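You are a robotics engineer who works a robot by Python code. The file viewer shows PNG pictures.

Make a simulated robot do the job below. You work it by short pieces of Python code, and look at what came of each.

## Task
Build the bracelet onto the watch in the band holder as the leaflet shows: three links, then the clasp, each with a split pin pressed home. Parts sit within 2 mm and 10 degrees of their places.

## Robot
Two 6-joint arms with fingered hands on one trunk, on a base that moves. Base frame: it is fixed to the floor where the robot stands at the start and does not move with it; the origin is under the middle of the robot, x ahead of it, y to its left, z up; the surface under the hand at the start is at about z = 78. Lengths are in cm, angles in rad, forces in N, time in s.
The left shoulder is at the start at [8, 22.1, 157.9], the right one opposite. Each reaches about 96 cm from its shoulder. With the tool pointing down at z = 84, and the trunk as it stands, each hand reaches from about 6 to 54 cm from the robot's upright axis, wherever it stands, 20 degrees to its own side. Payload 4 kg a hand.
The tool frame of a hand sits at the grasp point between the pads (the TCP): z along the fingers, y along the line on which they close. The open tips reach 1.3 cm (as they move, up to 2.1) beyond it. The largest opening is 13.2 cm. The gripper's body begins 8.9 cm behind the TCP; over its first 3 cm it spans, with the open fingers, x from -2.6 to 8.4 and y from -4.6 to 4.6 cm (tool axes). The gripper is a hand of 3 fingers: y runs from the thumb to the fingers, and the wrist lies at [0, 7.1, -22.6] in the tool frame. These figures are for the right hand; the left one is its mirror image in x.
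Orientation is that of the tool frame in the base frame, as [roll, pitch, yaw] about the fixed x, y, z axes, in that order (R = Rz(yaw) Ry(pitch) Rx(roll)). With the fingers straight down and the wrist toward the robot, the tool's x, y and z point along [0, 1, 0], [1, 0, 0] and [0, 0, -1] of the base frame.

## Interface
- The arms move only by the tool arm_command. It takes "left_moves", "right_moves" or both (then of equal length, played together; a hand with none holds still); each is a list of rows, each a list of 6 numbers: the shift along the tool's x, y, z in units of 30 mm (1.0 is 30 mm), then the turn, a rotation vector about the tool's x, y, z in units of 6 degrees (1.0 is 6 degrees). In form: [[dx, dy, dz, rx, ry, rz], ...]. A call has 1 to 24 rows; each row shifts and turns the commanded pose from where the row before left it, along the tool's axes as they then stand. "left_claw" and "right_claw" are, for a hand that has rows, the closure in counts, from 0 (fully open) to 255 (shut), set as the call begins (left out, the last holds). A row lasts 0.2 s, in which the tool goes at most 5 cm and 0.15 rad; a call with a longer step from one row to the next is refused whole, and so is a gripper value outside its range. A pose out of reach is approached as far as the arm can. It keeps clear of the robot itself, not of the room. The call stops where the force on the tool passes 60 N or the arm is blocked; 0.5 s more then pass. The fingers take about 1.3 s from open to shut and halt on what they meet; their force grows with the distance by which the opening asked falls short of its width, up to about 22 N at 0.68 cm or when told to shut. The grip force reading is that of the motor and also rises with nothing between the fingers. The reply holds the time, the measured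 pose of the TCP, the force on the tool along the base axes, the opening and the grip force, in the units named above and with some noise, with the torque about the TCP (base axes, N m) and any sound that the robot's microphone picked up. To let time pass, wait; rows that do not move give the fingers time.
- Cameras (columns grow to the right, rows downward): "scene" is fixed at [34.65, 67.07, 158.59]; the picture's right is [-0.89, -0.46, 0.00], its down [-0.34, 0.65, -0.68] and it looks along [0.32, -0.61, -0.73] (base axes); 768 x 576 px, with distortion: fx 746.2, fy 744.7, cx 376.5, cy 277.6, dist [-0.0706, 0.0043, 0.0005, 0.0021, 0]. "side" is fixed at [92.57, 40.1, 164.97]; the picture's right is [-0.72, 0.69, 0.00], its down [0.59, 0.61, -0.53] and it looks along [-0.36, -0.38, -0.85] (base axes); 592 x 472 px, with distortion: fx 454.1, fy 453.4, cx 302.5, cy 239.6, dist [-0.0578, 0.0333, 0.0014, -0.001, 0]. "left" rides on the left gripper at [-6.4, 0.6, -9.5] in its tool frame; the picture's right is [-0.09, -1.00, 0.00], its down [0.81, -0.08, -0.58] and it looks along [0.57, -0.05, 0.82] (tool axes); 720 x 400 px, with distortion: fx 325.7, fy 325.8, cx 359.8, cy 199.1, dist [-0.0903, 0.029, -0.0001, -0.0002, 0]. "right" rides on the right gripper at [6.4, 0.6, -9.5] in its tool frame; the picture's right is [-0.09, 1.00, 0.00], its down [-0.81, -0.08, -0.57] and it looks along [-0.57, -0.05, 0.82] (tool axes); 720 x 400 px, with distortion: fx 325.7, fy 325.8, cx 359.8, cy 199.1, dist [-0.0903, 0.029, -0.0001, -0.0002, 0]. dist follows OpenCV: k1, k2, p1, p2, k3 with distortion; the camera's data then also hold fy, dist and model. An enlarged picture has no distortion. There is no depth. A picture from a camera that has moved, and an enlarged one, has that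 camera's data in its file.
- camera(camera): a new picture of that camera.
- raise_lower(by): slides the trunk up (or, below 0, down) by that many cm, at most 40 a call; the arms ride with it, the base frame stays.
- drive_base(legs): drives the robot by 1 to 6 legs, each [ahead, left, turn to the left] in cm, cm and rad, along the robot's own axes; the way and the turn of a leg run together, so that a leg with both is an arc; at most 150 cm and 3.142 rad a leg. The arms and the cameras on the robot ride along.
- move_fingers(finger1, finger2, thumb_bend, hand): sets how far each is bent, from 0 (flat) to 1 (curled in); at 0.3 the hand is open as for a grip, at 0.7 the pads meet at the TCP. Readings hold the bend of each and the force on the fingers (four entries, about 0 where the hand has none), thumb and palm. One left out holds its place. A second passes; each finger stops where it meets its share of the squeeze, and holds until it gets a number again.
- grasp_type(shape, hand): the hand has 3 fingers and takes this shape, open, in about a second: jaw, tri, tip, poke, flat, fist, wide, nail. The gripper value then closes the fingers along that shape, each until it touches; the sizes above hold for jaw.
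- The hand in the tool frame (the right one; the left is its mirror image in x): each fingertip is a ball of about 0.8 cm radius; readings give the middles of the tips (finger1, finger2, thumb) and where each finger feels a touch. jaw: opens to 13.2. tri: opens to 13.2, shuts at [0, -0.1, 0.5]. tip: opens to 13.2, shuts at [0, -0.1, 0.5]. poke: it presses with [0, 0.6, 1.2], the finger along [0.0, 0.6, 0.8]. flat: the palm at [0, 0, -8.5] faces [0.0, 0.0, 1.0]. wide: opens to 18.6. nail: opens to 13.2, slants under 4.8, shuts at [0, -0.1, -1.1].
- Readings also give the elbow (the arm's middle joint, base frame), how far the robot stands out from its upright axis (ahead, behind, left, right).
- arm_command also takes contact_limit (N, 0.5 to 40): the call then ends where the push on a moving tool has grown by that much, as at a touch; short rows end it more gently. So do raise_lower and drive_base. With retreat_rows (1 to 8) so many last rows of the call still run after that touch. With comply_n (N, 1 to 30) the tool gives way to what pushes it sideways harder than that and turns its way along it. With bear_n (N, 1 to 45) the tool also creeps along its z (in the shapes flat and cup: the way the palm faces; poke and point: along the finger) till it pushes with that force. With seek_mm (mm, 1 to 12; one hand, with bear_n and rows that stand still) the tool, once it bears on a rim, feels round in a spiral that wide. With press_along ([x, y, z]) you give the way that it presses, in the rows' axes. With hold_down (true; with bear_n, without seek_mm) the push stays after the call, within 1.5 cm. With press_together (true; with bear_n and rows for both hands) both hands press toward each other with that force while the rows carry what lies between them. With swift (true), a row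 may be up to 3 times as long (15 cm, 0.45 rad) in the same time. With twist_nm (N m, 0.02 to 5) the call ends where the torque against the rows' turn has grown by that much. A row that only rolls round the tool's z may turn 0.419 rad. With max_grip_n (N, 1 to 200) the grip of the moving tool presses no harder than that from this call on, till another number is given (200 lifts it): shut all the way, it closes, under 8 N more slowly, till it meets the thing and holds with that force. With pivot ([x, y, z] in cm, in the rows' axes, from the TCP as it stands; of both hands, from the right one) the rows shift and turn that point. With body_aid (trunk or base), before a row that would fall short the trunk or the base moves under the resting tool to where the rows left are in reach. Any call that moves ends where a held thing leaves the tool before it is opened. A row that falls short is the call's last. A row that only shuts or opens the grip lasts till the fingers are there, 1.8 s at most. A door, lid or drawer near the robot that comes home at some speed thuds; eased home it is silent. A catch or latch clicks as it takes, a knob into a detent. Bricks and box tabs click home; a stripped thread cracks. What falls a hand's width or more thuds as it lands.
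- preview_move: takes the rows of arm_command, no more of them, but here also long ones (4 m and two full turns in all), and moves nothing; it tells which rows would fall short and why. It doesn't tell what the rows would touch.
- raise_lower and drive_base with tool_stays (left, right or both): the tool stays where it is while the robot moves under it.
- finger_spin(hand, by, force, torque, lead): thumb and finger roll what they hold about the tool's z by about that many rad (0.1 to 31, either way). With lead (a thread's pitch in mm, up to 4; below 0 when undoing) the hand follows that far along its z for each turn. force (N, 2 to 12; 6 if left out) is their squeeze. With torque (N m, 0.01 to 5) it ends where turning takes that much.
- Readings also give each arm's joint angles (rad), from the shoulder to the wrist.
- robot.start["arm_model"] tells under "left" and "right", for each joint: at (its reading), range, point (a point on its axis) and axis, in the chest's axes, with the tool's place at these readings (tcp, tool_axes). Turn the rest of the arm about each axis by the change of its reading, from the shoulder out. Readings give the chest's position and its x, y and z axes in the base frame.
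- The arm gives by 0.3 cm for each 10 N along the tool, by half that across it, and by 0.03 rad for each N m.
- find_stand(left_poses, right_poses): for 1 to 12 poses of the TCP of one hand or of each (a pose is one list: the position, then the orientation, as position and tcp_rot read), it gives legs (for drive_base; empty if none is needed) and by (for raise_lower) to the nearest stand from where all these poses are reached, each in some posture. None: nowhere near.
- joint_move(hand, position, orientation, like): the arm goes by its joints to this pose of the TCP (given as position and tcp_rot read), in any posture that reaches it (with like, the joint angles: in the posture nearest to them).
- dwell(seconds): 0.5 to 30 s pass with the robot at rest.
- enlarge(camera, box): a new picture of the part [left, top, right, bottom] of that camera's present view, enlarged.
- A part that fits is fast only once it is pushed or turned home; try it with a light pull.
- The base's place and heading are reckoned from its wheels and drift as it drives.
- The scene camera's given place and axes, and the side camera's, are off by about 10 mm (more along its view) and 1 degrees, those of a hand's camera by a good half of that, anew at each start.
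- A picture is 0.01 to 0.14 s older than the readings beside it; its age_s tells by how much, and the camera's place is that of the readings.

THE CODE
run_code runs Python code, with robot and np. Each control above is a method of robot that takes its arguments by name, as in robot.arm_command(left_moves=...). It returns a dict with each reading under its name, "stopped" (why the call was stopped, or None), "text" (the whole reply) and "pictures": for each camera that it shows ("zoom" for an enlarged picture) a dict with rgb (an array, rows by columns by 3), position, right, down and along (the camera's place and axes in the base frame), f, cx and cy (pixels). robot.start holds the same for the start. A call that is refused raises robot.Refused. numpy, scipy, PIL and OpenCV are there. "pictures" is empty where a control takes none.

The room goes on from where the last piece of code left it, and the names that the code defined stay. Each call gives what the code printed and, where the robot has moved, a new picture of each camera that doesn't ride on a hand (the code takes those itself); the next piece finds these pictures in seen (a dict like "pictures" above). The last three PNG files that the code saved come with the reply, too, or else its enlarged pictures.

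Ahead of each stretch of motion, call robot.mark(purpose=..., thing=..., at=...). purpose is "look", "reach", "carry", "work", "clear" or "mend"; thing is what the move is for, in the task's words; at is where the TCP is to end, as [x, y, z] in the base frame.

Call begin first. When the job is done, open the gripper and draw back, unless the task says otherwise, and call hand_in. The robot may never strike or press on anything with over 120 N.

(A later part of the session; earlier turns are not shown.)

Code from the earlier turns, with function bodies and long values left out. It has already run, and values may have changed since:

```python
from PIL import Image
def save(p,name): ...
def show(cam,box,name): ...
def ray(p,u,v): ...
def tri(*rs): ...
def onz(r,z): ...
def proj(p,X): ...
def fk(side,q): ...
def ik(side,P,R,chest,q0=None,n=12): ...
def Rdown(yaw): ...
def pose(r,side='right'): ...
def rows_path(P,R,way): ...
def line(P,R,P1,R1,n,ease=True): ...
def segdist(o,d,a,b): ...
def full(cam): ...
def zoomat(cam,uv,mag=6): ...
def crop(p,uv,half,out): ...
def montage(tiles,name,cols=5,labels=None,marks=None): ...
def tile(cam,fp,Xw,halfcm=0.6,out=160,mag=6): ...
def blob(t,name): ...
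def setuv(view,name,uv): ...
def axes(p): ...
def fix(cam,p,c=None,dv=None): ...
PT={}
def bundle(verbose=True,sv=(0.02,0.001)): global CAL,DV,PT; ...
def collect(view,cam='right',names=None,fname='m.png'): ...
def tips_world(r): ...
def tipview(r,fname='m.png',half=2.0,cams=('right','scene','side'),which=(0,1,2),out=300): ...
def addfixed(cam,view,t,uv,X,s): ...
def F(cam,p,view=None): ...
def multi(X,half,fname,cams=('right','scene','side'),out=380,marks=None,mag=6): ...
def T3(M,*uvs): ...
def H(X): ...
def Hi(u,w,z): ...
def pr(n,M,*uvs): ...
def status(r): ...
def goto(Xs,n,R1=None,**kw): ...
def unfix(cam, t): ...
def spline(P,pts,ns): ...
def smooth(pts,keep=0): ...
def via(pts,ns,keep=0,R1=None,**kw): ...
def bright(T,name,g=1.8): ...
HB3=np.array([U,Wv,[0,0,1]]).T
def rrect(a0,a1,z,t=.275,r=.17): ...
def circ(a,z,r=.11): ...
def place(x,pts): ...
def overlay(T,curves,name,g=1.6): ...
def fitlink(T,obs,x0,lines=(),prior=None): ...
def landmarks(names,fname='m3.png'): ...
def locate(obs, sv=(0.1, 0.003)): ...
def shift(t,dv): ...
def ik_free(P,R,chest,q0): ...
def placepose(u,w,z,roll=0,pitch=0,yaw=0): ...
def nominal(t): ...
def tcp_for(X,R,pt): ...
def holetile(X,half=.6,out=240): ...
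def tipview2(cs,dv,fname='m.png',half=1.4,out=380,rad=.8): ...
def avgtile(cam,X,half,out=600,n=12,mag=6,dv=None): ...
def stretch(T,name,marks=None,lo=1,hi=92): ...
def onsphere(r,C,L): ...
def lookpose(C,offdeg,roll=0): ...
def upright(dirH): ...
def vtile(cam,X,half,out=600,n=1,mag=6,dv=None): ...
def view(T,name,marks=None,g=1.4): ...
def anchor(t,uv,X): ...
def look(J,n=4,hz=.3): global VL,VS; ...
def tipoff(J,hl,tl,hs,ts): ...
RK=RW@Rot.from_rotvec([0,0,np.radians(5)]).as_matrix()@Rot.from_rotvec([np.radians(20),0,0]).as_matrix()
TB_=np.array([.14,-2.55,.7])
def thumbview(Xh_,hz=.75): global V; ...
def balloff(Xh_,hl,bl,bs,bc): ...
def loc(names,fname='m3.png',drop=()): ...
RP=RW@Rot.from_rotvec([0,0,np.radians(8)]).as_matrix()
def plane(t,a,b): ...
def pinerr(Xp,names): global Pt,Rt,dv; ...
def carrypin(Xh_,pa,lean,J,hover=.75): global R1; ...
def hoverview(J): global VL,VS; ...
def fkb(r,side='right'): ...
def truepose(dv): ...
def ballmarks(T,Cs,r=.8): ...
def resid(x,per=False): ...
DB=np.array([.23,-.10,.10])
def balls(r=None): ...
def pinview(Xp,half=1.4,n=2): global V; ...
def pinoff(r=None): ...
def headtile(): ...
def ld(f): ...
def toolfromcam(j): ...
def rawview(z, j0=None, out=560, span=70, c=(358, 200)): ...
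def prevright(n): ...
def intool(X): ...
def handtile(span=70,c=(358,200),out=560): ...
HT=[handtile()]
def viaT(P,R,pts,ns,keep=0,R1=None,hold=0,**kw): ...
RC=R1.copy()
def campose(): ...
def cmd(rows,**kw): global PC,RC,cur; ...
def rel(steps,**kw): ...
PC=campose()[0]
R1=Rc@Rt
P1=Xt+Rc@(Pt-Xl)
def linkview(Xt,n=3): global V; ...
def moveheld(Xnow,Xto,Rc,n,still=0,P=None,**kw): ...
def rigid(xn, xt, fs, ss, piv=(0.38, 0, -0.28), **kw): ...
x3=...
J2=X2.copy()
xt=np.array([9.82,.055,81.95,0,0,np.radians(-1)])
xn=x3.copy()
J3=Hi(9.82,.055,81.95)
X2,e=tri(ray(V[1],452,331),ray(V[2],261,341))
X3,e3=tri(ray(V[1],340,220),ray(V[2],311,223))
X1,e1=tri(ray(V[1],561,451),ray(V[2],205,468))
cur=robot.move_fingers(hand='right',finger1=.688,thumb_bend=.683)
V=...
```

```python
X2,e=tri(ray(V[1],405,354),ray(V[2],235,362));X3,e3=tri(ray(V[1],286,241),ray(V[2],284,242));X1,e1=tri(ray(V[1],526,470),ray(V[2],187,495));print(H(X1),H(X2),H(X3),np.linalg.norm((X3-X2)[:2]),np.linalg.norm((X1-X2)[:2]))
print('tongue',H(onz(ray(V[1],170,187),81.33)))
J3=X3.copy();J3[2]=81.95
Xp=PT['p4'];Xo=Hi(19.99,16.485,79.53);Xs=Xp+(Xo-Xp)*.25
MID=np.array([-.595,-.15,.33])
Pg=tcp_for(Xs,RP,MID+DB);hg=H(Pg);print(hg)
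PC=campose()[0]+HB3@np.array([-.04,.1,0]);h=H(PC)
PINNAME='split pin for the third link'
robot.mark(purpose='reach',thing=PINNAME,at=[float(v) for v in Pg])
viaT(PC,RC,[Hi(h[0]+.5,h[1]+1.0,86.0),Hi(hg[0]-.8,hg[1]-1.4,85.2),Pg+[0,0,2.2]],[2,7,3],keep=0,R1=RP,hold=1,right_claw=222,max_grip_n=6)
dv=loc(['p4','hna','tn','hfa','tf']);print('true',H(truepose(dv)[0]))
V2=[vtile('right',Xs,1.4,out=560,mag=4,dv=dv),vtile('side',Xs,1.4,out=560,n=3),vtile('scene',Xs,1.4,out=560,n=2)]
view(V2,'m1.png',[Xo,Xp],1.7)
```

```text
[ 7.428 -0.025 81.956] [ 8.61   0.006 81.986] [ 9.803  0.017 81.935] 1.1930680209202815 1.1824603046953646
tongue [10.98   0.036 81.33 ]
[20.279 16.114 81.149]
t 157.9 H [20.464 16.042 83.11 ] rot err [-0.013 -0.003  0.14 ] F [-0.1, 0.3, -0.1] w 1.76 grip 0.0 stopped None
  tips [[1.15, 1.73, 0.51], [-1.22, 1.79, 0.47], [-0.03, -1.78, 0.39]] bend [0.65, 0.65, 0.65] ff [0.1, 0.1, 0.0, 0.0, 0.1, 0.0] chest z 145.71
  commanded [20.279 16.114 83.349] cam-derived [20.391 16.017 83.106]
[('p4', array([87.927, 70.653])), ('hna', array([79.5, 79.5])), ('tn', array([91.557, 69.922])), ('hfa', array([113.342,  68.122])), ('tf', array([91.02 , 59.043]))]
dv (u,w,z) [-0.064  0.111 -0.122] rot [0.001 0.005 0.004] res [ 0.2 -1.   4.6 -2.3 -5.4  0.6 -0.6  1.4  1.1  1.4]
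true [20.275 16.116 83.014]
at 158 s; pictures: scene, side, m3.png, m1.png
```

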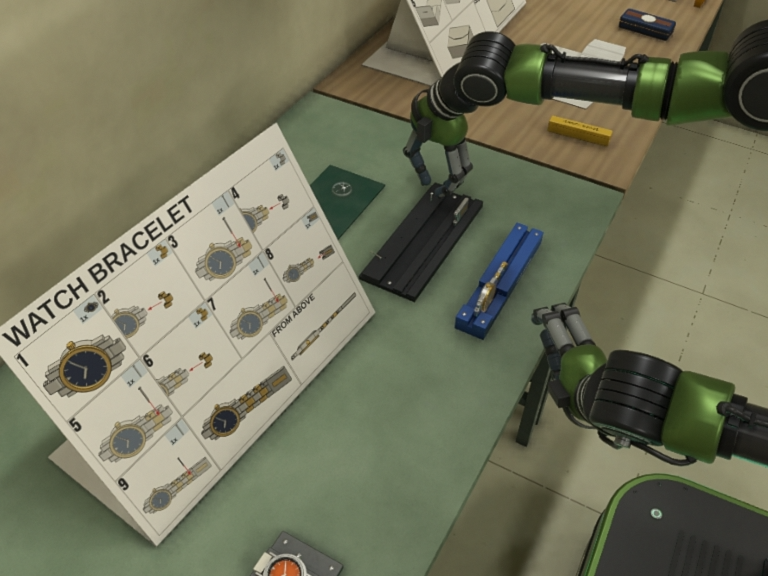

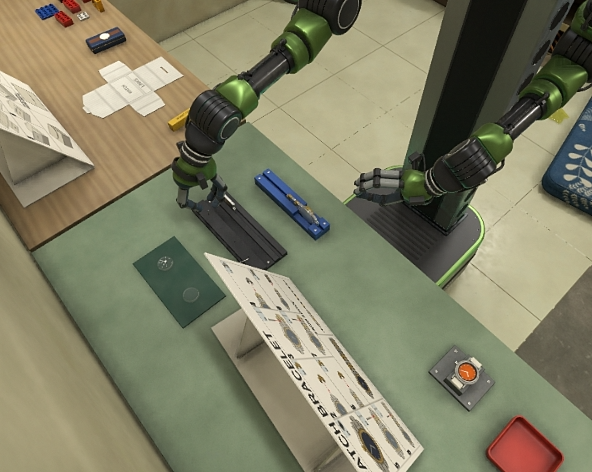

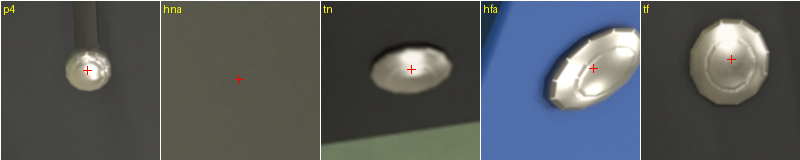

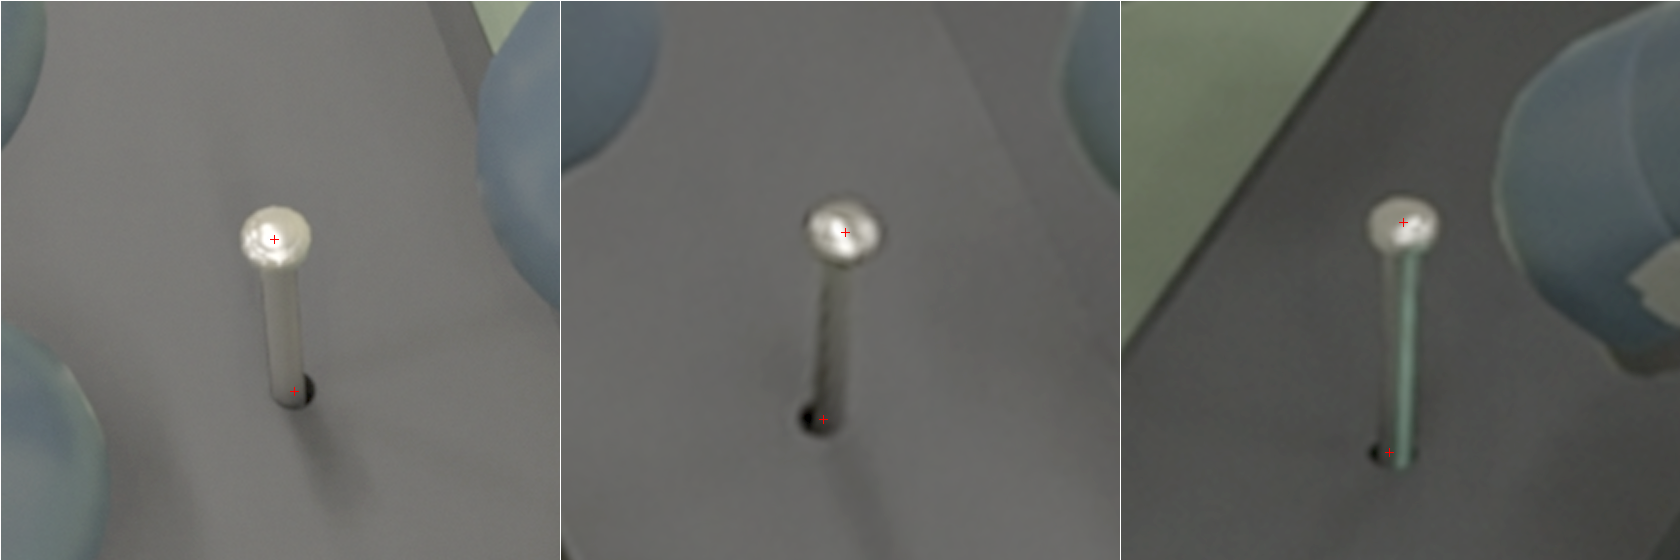

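```python
NM=['p4','tn','hfa','tf']
dv=loc(NM);Pt,Rt=truepose(dv);print('true',H(Pt))
d=HB3.T@(tcp_for(Xs,Rt,MID+DB)-Pt);print(d)
rel([d*[.5,.5,.25],d*[.5,.5,.35],d*[0,0,.25],d*[0,0,.15]])
dv=loc(NM);print('true',H(truepose(dv)[0]),'shaft',intool(Xs),'head',intool(Xp))
pinview(Xp)
```

```text
[('p4', array([87.926, 70.721])), ('tn', array([91.542, 69.915])), ('hfa', array([113.376,  68.06 ])), ('tf', array([91.029, 59.082]))]
dv (u,w,z) [-0.068  0.071 -0.095] rot [0.003 0.004 0.001] res [ 0.2 -1.  -0.7  0.3  0.2 -1.2  0.2  1.9]
true [20.286 16.109 83.037]
[-0.004  0.01  -1.888]
t 159.1 H [20.387 16.199 81.27 ] rot err [-0.013 -0.003  0.138] F [0.1, 0.0, -0.3] w 1.76 grip 0.2 stopped None
  tips [[1.15, 1.73, 0.51], [-1.22, 1.79, 0.47], [-0.03, -1.78, 0.39]] bend [0.65, 0.65, 0.65] ff [0.0, 0.0, 0.1, 0.0, 0.1, 0.0] chest z 145.71
  commanded [20.275 16.125 81.461] cam-derived [20.401 15.935 81.306]
[('p4', array([97.878, 74.129])), ('tn', array([103.428,  81.751])), ('tf', array([101.668,  58.953]))]
dv (u,w,z) [-0.105  0.169 -0.167] rot [0.001 0.003 0.   ] res [-0.3 -0.9  0.2  0.1 -0.   0.9]
true [20.271 16.108 81.155] shaft [-0.585 -0.163  0.335] head [-0.596 -0.133 -0.061]
at 159 s; pictures: scene, side, m3.png, m1.png
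```

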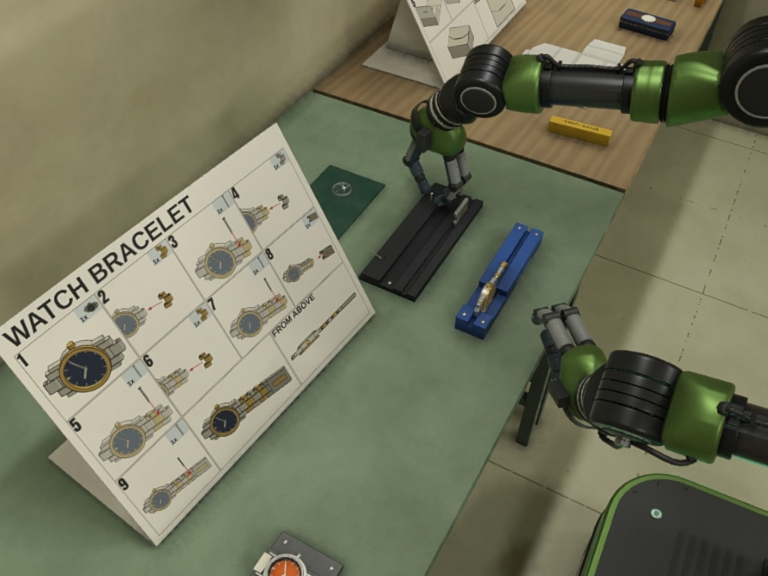

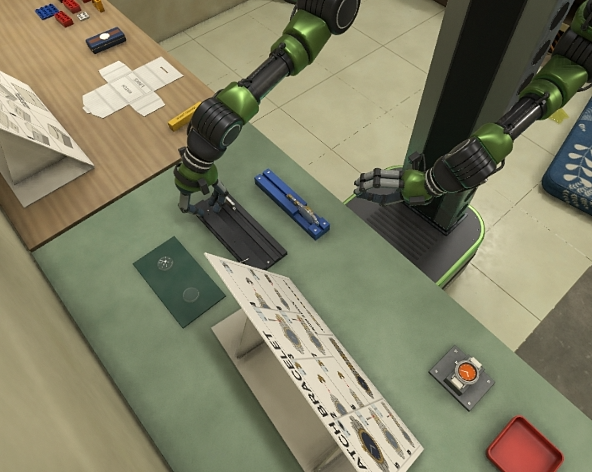

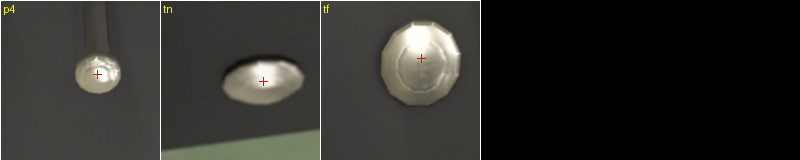

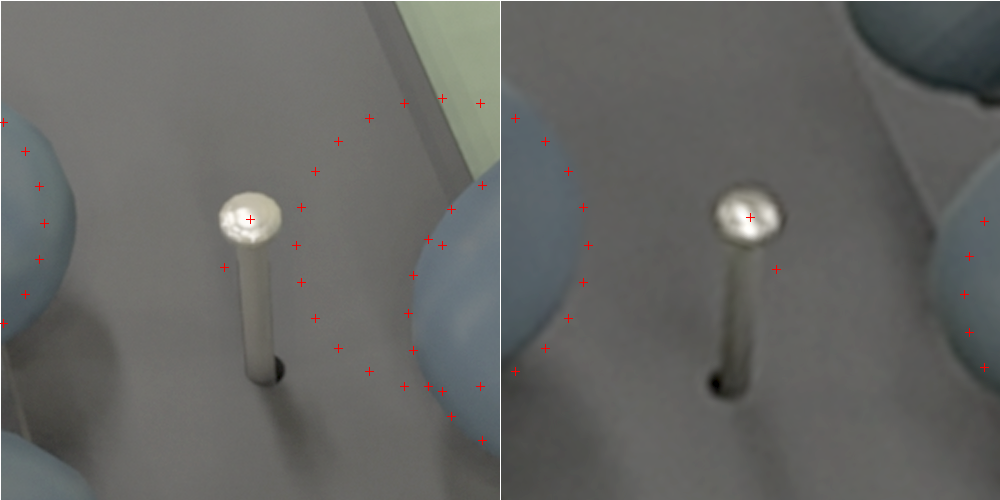

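```python
cur=robot.move_fingers(hand='right',finger2=.722,thumb_bend=.705);status(cur)
NM=['tn','tf'];dv=loc(NM);pinview(Xp)
HT.append(handtile());Image.fromarray(np.hstack([HT[1],HT[-1]])).save('m2.png')
```

```text
t 160.2 H [20.397 16.189 81.27 ] rot err [-0.013 -0.003  0.138] F [0.0, 1.0, 0.3] w 1.36 grip 0.0 stopped None
  tips [[1.15, 1.73, 0.51], [-1.23, 0.64, 0.36], [0.03, -1.03, 0.35]] bend [0.65, 0.71, 0.7] ff [0.0, 0.0, 0.0, 0.1, 0.0, 0.1] chest z 145.71
   left_mean force [-0.05, -0.07, 0.13]
   right_mean force [-0.06, 0.09, 0.12]
[('tn', array([102.738,  82.359])), ('tf', array([102.055,  58.898]))]
dv (u,w,z) [-0.134  0.163 -0.075] rot [ 0.002 -0.001  0.001] res [ 0.1 -0.1 -0.2  0.3]
at 160 s; pictures: scene, side, m3.png, m1.png, m2.png
```

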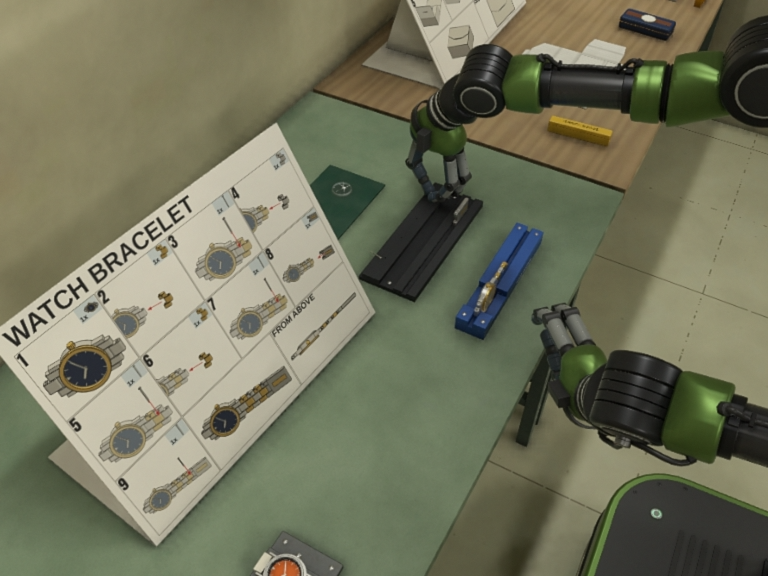

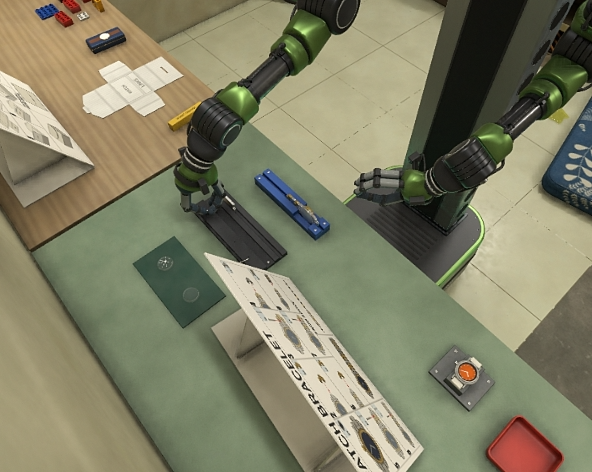

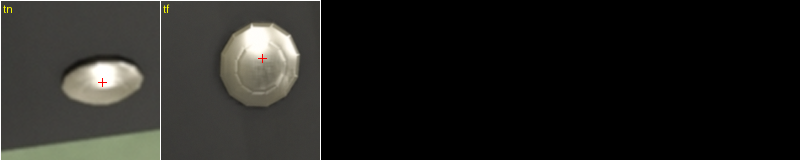

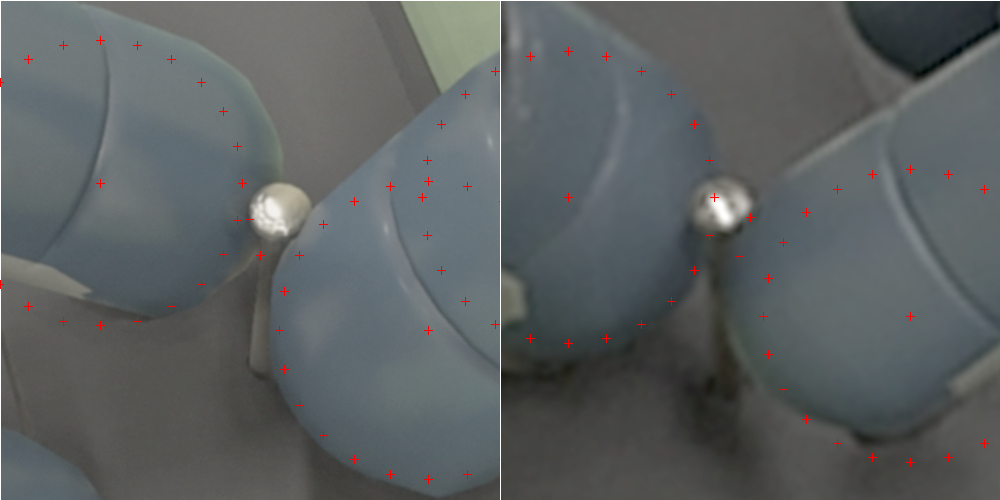

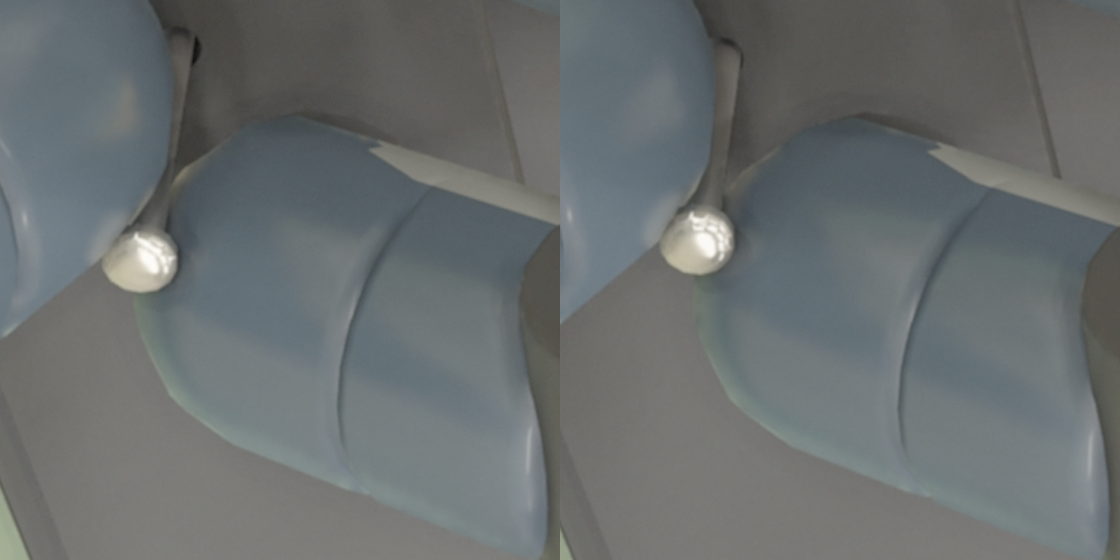

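```python
cur=robot.move_fingers(hand='right',thumb_bend=.709);status(cur)
pinview(Xp)
HT.append(handtile());Image.fromarray(np.hstack([HT[1],HT[-1]])).save('m2.png')
```

```text
t 161.3 H [20.397 16.199 81.27 ] rot err [-0.013 -0.003  0.138] F [0.1, 0.0, -0.5] w 1.36 grip 0.2 stopped None
  tips [[1.15, 1.73, 0.51], [-1.21, 0.54, 0.18], [0.03, -1.03, 0.35]] bend [0.65, 0.72, 0.7] ff [0.0, 0.0, 0.1, 0.0, 0.1, 0.1] chest z 145.71
   left_mean force [-0.09, 0.22, 0.1]
   right_mean force [-0.18, -0.35, 0.12]
at 161 s; pictures: scene, side, m1.png, m2.png
```

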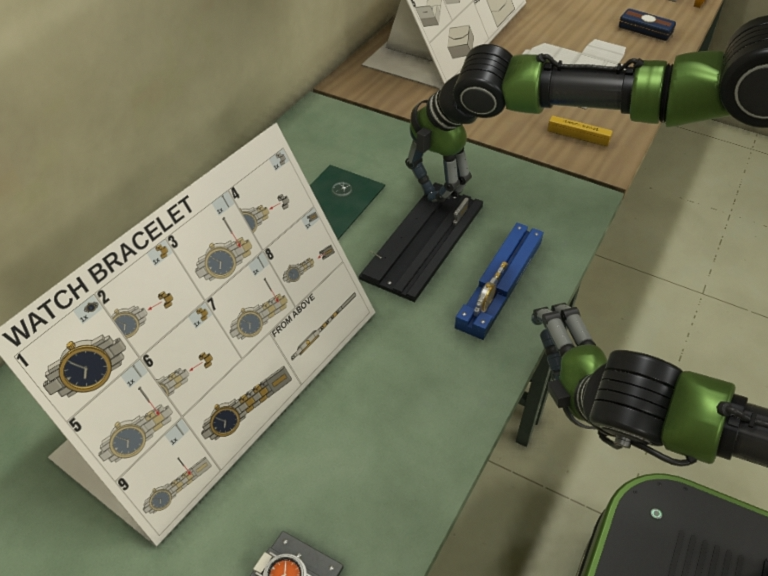

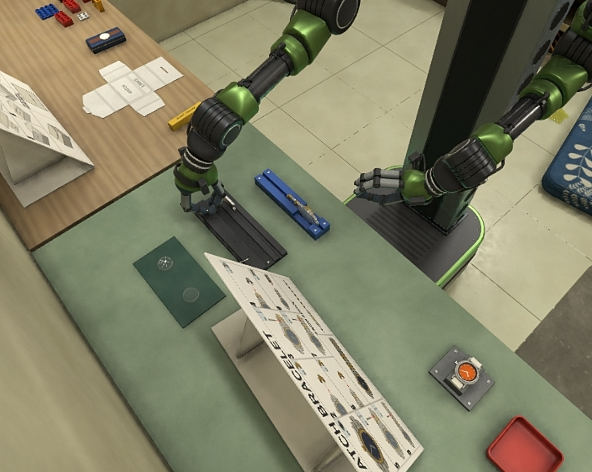

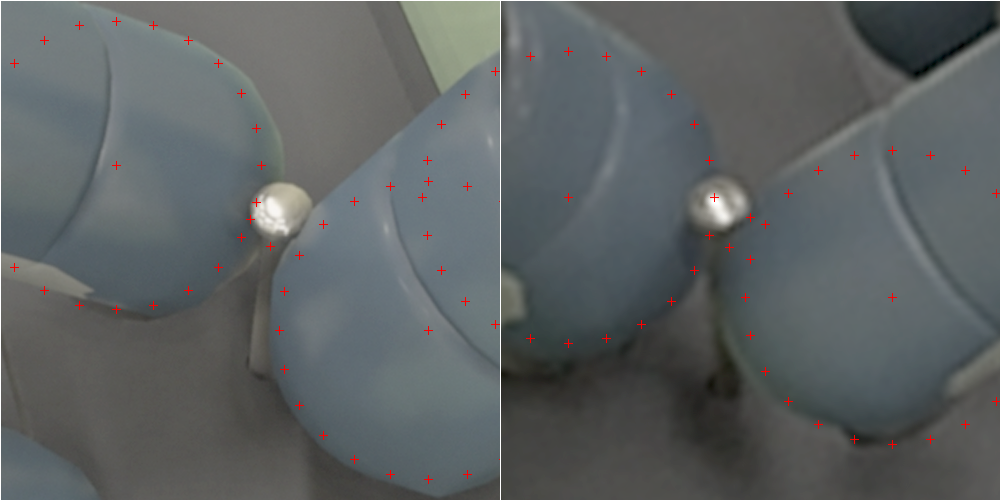

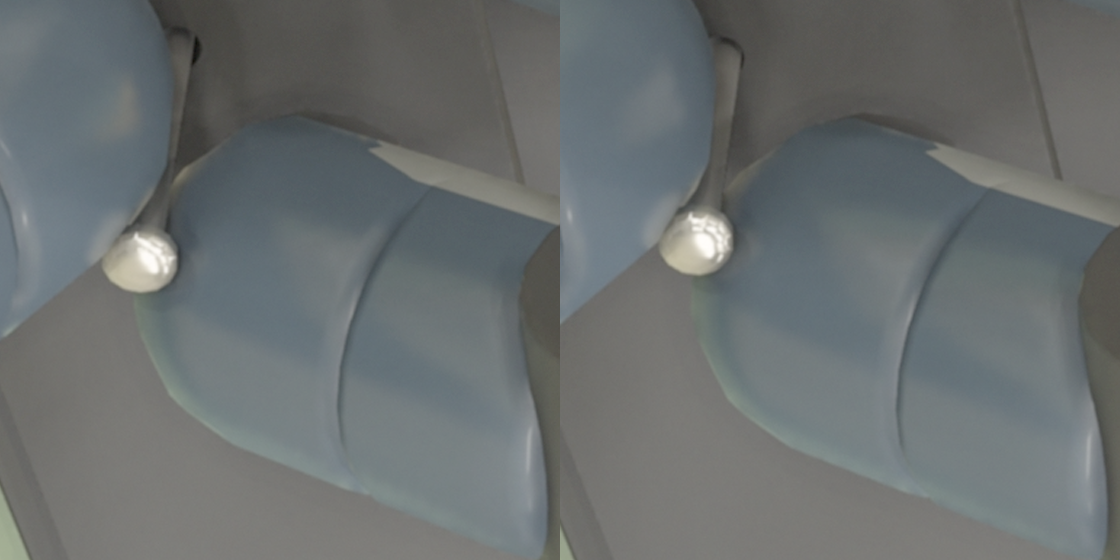

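```python
robot.mark(purpose='carry',thing=PINNAME,at=[float(v) for v in J3+[0,0,1.5]])
rel([(0,0,.08),(0,0,.13),(0,0,.14)])
dv=loc(NM);pinview(Xp+[0,0,.35])
HT.append(handtile());Image.fromarray(np.hstack(HT[-2:])).save('m2.png')
```

```text
t 162.2 H [20.431 16.111 81.52 ] rot err [-0.013 -0.003  0.138] F [0.6, 0.0, 0.4] w 1.36 grip 0.2 stopped None
  tips [[1.15, 1.73, 0.51], [-1.21, 0.54, 0.18], [0.03, -1.03, 0.35]] bend [0.65, 0.72, 0.7] ff [0.1, 0.1, 0.0, 0.0, 0.2, 0.1] chest z 145.71
  commanded [20.275 16.125 81.811] cam-derived [20.396 16.055 81.566]
[('tn', array([77.798, 71.521])), ('tf', array([77.778, 61.465]))]
dv (u,w,z) [-0.128  0.008 -0.013] rot [0.    0.    0.001] res [ 0.  -0.1 -0.   0.2]
at 162 s; pictures: scene, side, m3.png, m1.png, m2.png
```

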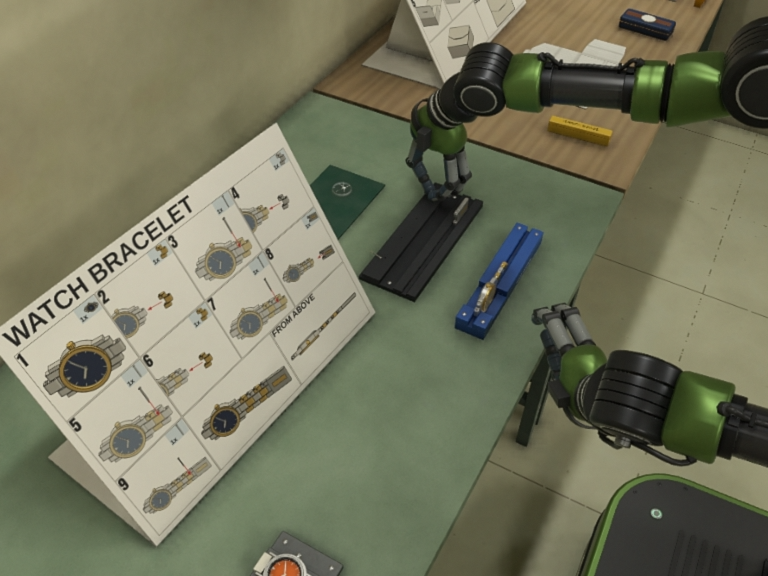

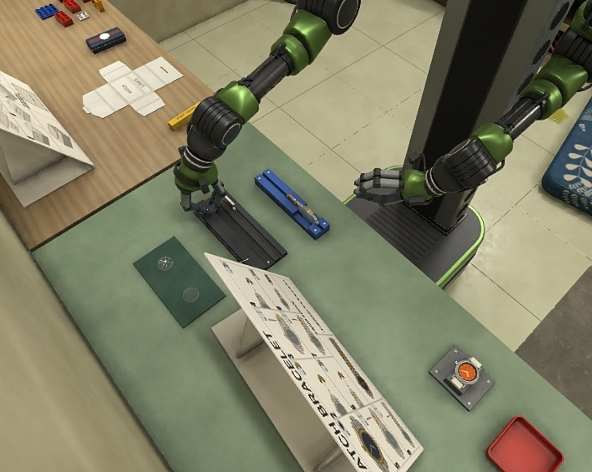

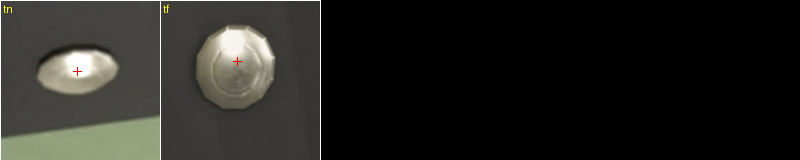

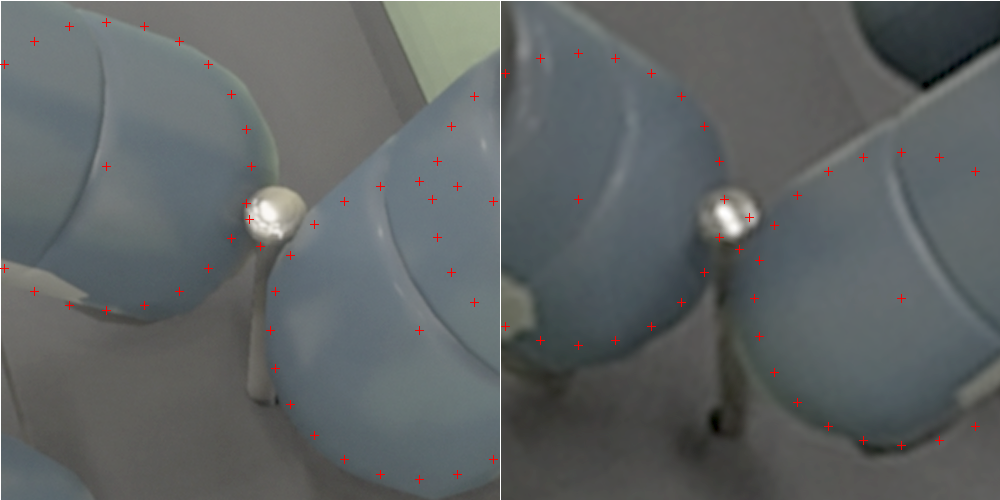

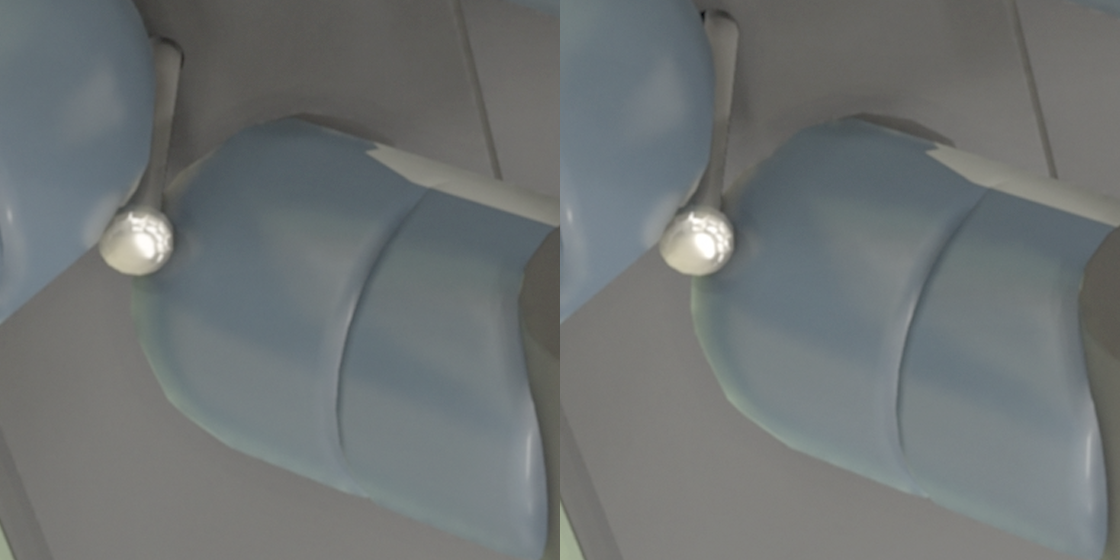

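```python
Xh,e=tri(ray(V[0],274,213),ray(V[1],229,215));Xb=onz(ray(V[0],262,394),79.53);Xb2=onz(ray(V[1],229,424),79.53);print('head',H(Xh),np.round(e,3),intool(Xh),'at rim',H(Xb),H(Xb2))
pdir=HB3.T@((Xb+Xb2)/2-Xh);pdir/=np.linalg.norm(pdir);print(pdir)
def carry(Xh,pdir,J,hover=.55):
    global P1,R1,PC,RC
    Pt,Rt=truepose(dv);Rc=upright(pdir);R1=Rc@Rt
    P1=J+[0,0,2.44+hover]+Rc@(Pt-Xh);hh=H(P1);h=H(Pt);print(h,hh)
    pts=[Pt+[0,0,.75],Pt+[0,0,1.7],Hi(h[0]-.9,h[1]-1.6,84.6),Hi(hh[0]+.5,hh[1]+1.3,85.5),P1]
    PC,RC=Pt,Rt
    viaT(Pt,Rt,pts,[2,1,2,8,3],keep=3,R1=R1,hold=1)
carry(Xh,pdir,J3)
HT.append(handtile());Image.fromarray(np.hstack(HT[-2:])).save('m2.png')
hoverview(J3)
```

```text
head [19.968 16.511 81.515] [0.006 0.006] [-0.584 -0.305 -0.065] at rim [19.949 16.464 79.53 ] [19.979 16.501 79.53 ]
[-0.002 -0.014 -1.   ]
[20.263 16.061 81.555] [10.098 -0.433 84.974]
t 165.8 H [10.267 -0.23  84.98 ] rot err [0.004 0.    0.139] F [0.4, -0.5, 0.3] w 1.36 grip 0.0 stopped None
  tips [[1.15, 1.73, 0.51], [-1.21, 0.54, 0.18], [0.03, -1.03, 0.35]] bend [0.65, 0.72, 0.7] ff [0.1, 0.2, 0.0, 0.0, 0.1, 0.0] chest z 145.76
  commanded [10.098 -0.433 84.974] cam-derived [10.174 -0.345 84.942]
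predicted hole [300.    430.947] [300.    480.256]
at 166 s; pictures: scene, side, m2.png, m1.png
```

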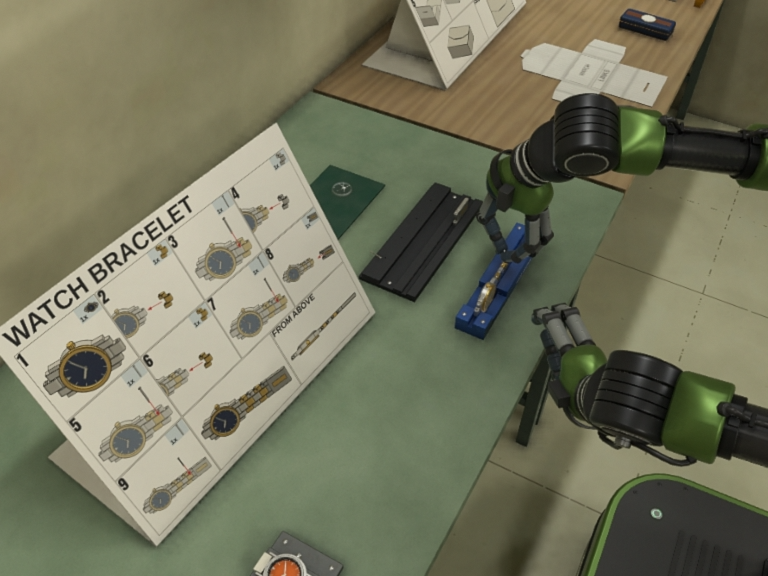

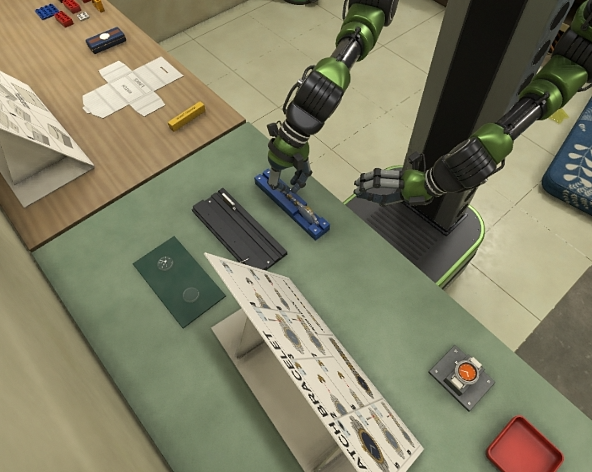

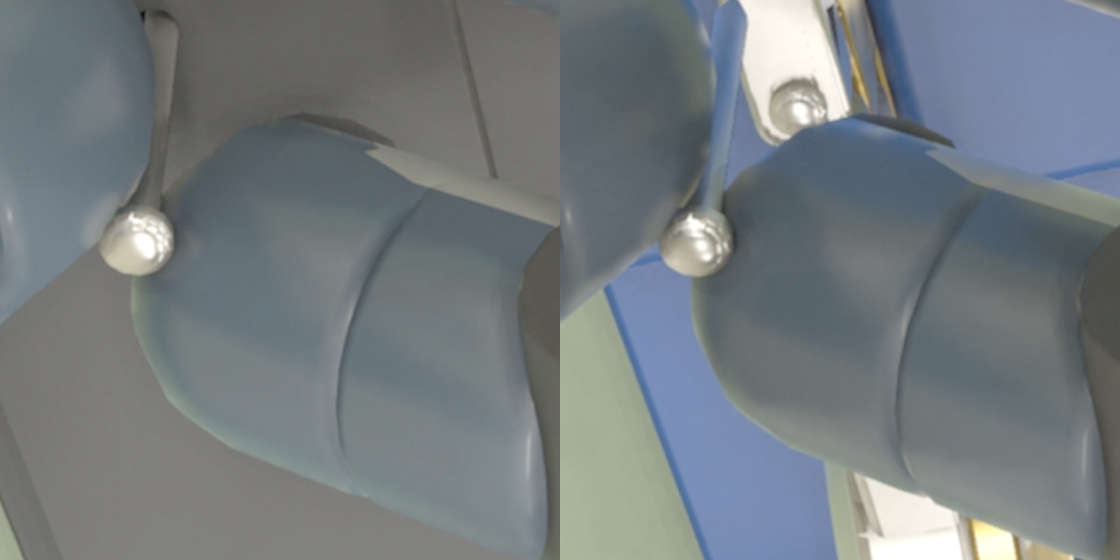

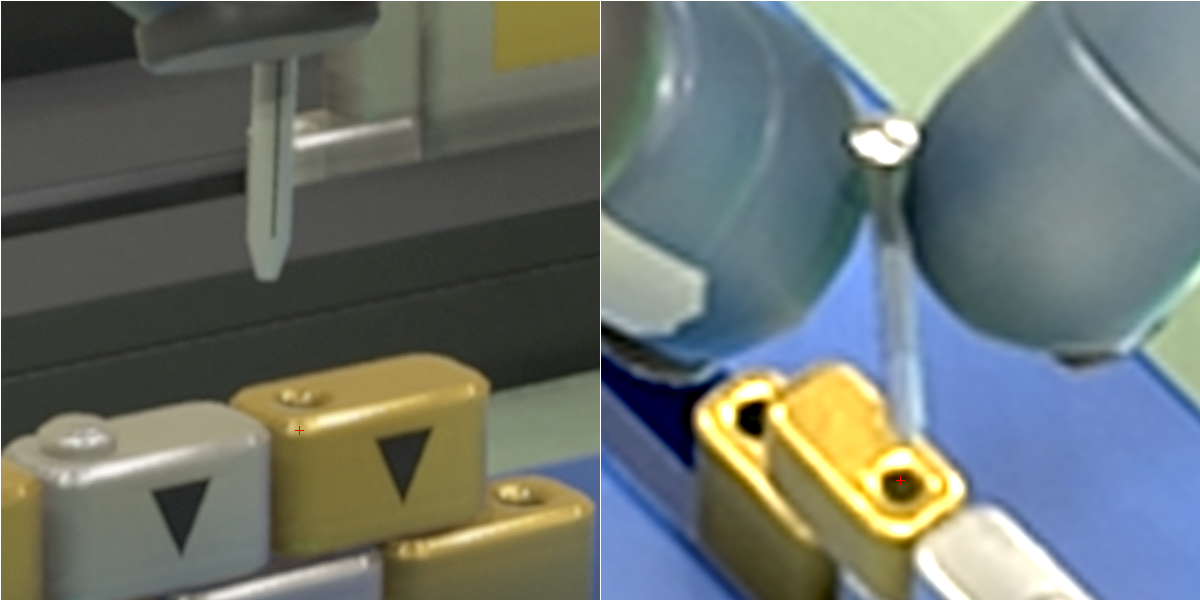

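```python
d=tipoff(J3,(300,396),(267,280),(300,484),(310,440))
rel([(-d[0]*.6,-d[1]*.6,-.1),(-d[0]*.4,-d[1]*.4,-.12),(0,0,-.15)])
look(J3)
```

```text
tip-hole [-0.139  0.047  0.547] [0.003 0.003]
t 166.7 H [10.441 -0.333 84.44 ] rot err [0.002 0.    0.141] F [-0.1, 0.1, -0.6] w 1.36 grip 0.4 stopped None
  tips [[1.15, 1.73, 0.51], [-1.21, 0.54, 0.18], [0.03, -1.03, 0.35]] bend [0.65, 0.72, 0.7] ff [0.0, 0.1, 0.1, 0.1, 0.1, 0.0] chest z 145.76
  commanded [10.237 -0.48  84.604] cam-derived [10.394 -0.562 84.531]
predicted hole [270.    355.111] [270.    360.125]
at 167 s; pictures: scene, side, m1.png
```

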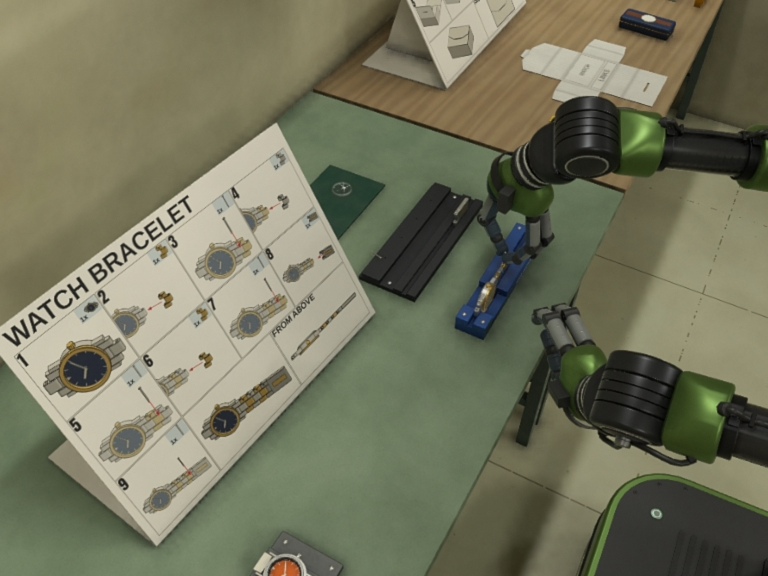

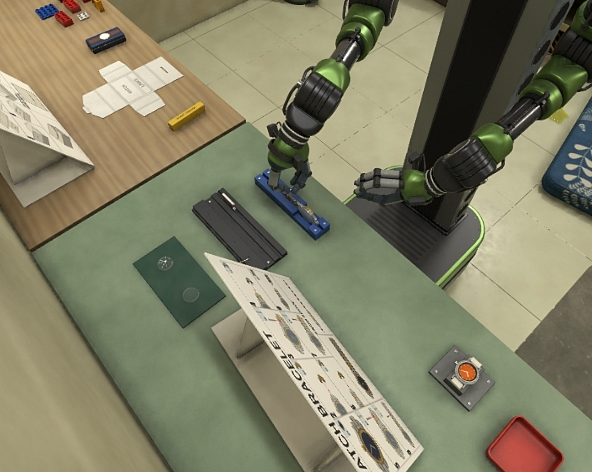

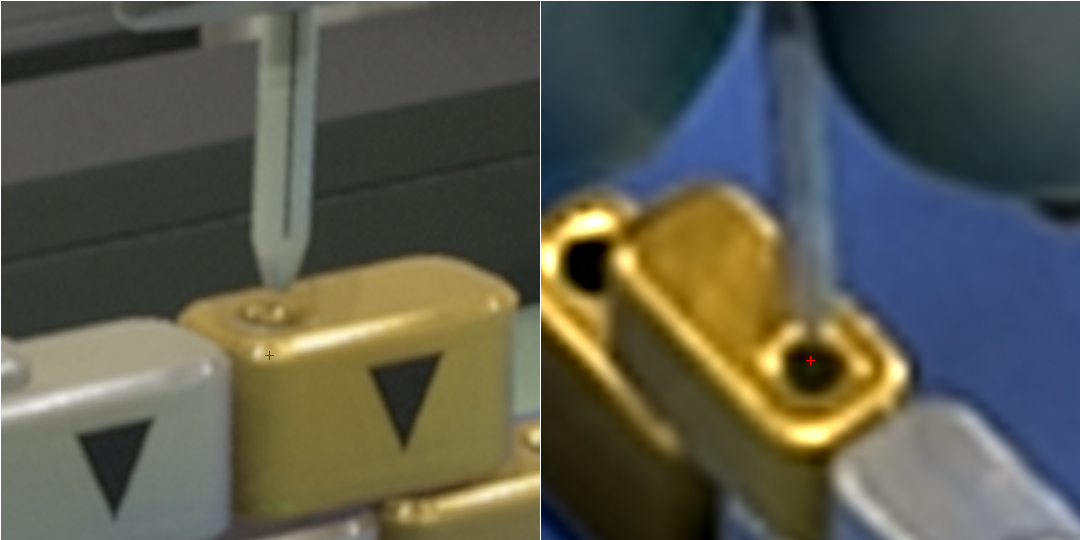

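```python
d=tipoff(J3,(268,311),(277,292),(271,367),(274,334))
rel([(-d[0],-d[1],-.15),(-.02,0,-.2),(-.04,-.03,-.2),(-.03,-.03,-.2),(0,0,-.2)],contact_limit=3.5)
hoverview(J3)
```

```text
tip-hole [ 0.027 -0.042  0.087] [0.021 0.021]
t 168.1 H [10.363 -0.366 83.66 ] rot err [0.002 0.    0.141] F [0.6, 0.8, -0.1] w 1.36 grip 0.4 stopped None
  tips [[1.15, 1.73, 0.51], [-1.21, 0.54, 0.18], [0.03, -1.03, 0.35]] bend [0.65, 0.72, 0.7] ff [0.1, 0.1, 0.1, 0.0, 0.2, 0.0] chest z 145.76
  commanded [10.12  -0.498 83.654] cam-derived [10.215 -0.349 83.741]
predicted hole [300.    430.964] [300.    480.256]
at 168 s; pictures: scene, side, m1.png
```

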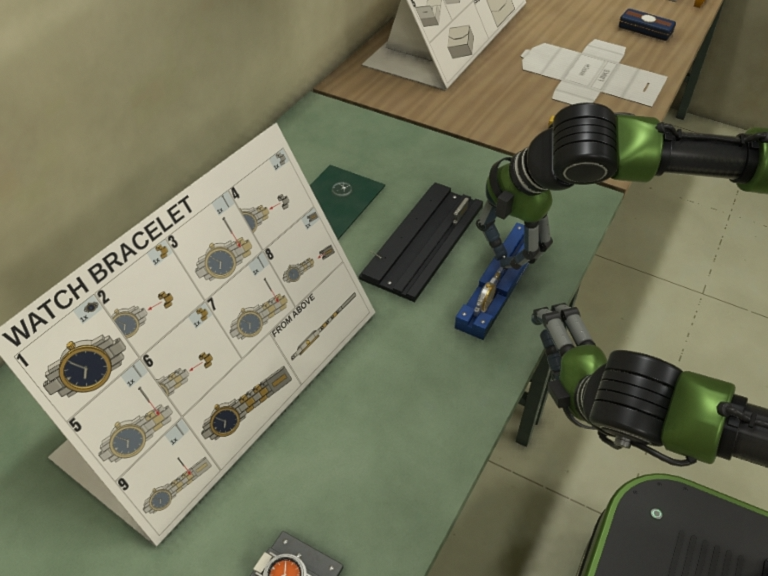

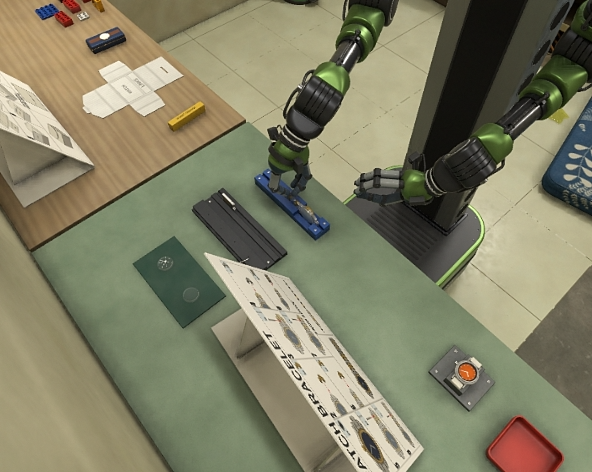

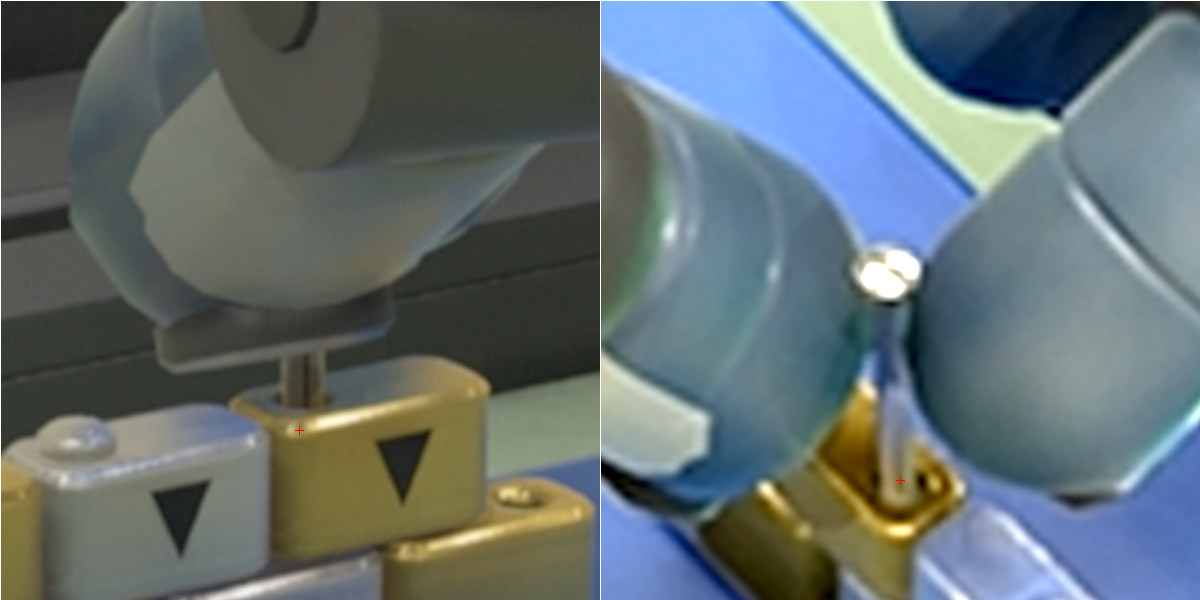

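```python
Xhd=J3+HB3@np.array([.02,.03,1.74])
Pk=tcp_for(Xhd+[0,0,.06+.55+.8],RK,TB_)+HB3@np.array([.02,.08,-.15]);hk=H(Pk);h=H(PC);print(hk)
robot.mark(purpose='reach',thing='head of the split pin in the third link',at=[float(v) for v in Pk])
viaT(PC,RC,[PC+[0,0,.1],PC+[0,0,1.2],Hi(h[0],h[1]-.6,hk[2]+.4),Pk],[1,2,2,3],keep=2,R1=RK,right_claw=195)
thumbview(Xhd)
```

```text
[ 9.474 -2.486 84.736]
t 170.7 H [ 9.705 -2.257 84.65 ] rot err [0.357 0.019 0.084] F [-0.5, 0.6, -0.8] w 3.08 grip 0.0 stopped None
  tips [[1.23, 2.35, 0.47], [-1.23, 2.37, 0.5], [0.0, -2.55, 0.47]] bend [0.61, 0.61, 0.61] ff [0.1, 0.0, 0.0, 0.1, 0.0, 0.1] chest z 145.76
  commanded [ 9.474 -2.486 84.736] cam-derived [ 9.544 -2.489 84.705]
ball predicted [10.068  0.356 84.887] [array([273., 192.]), array([211., 229.]), array([236., 188.])]
at 171 s; pictures: scene, side, m1.png
```

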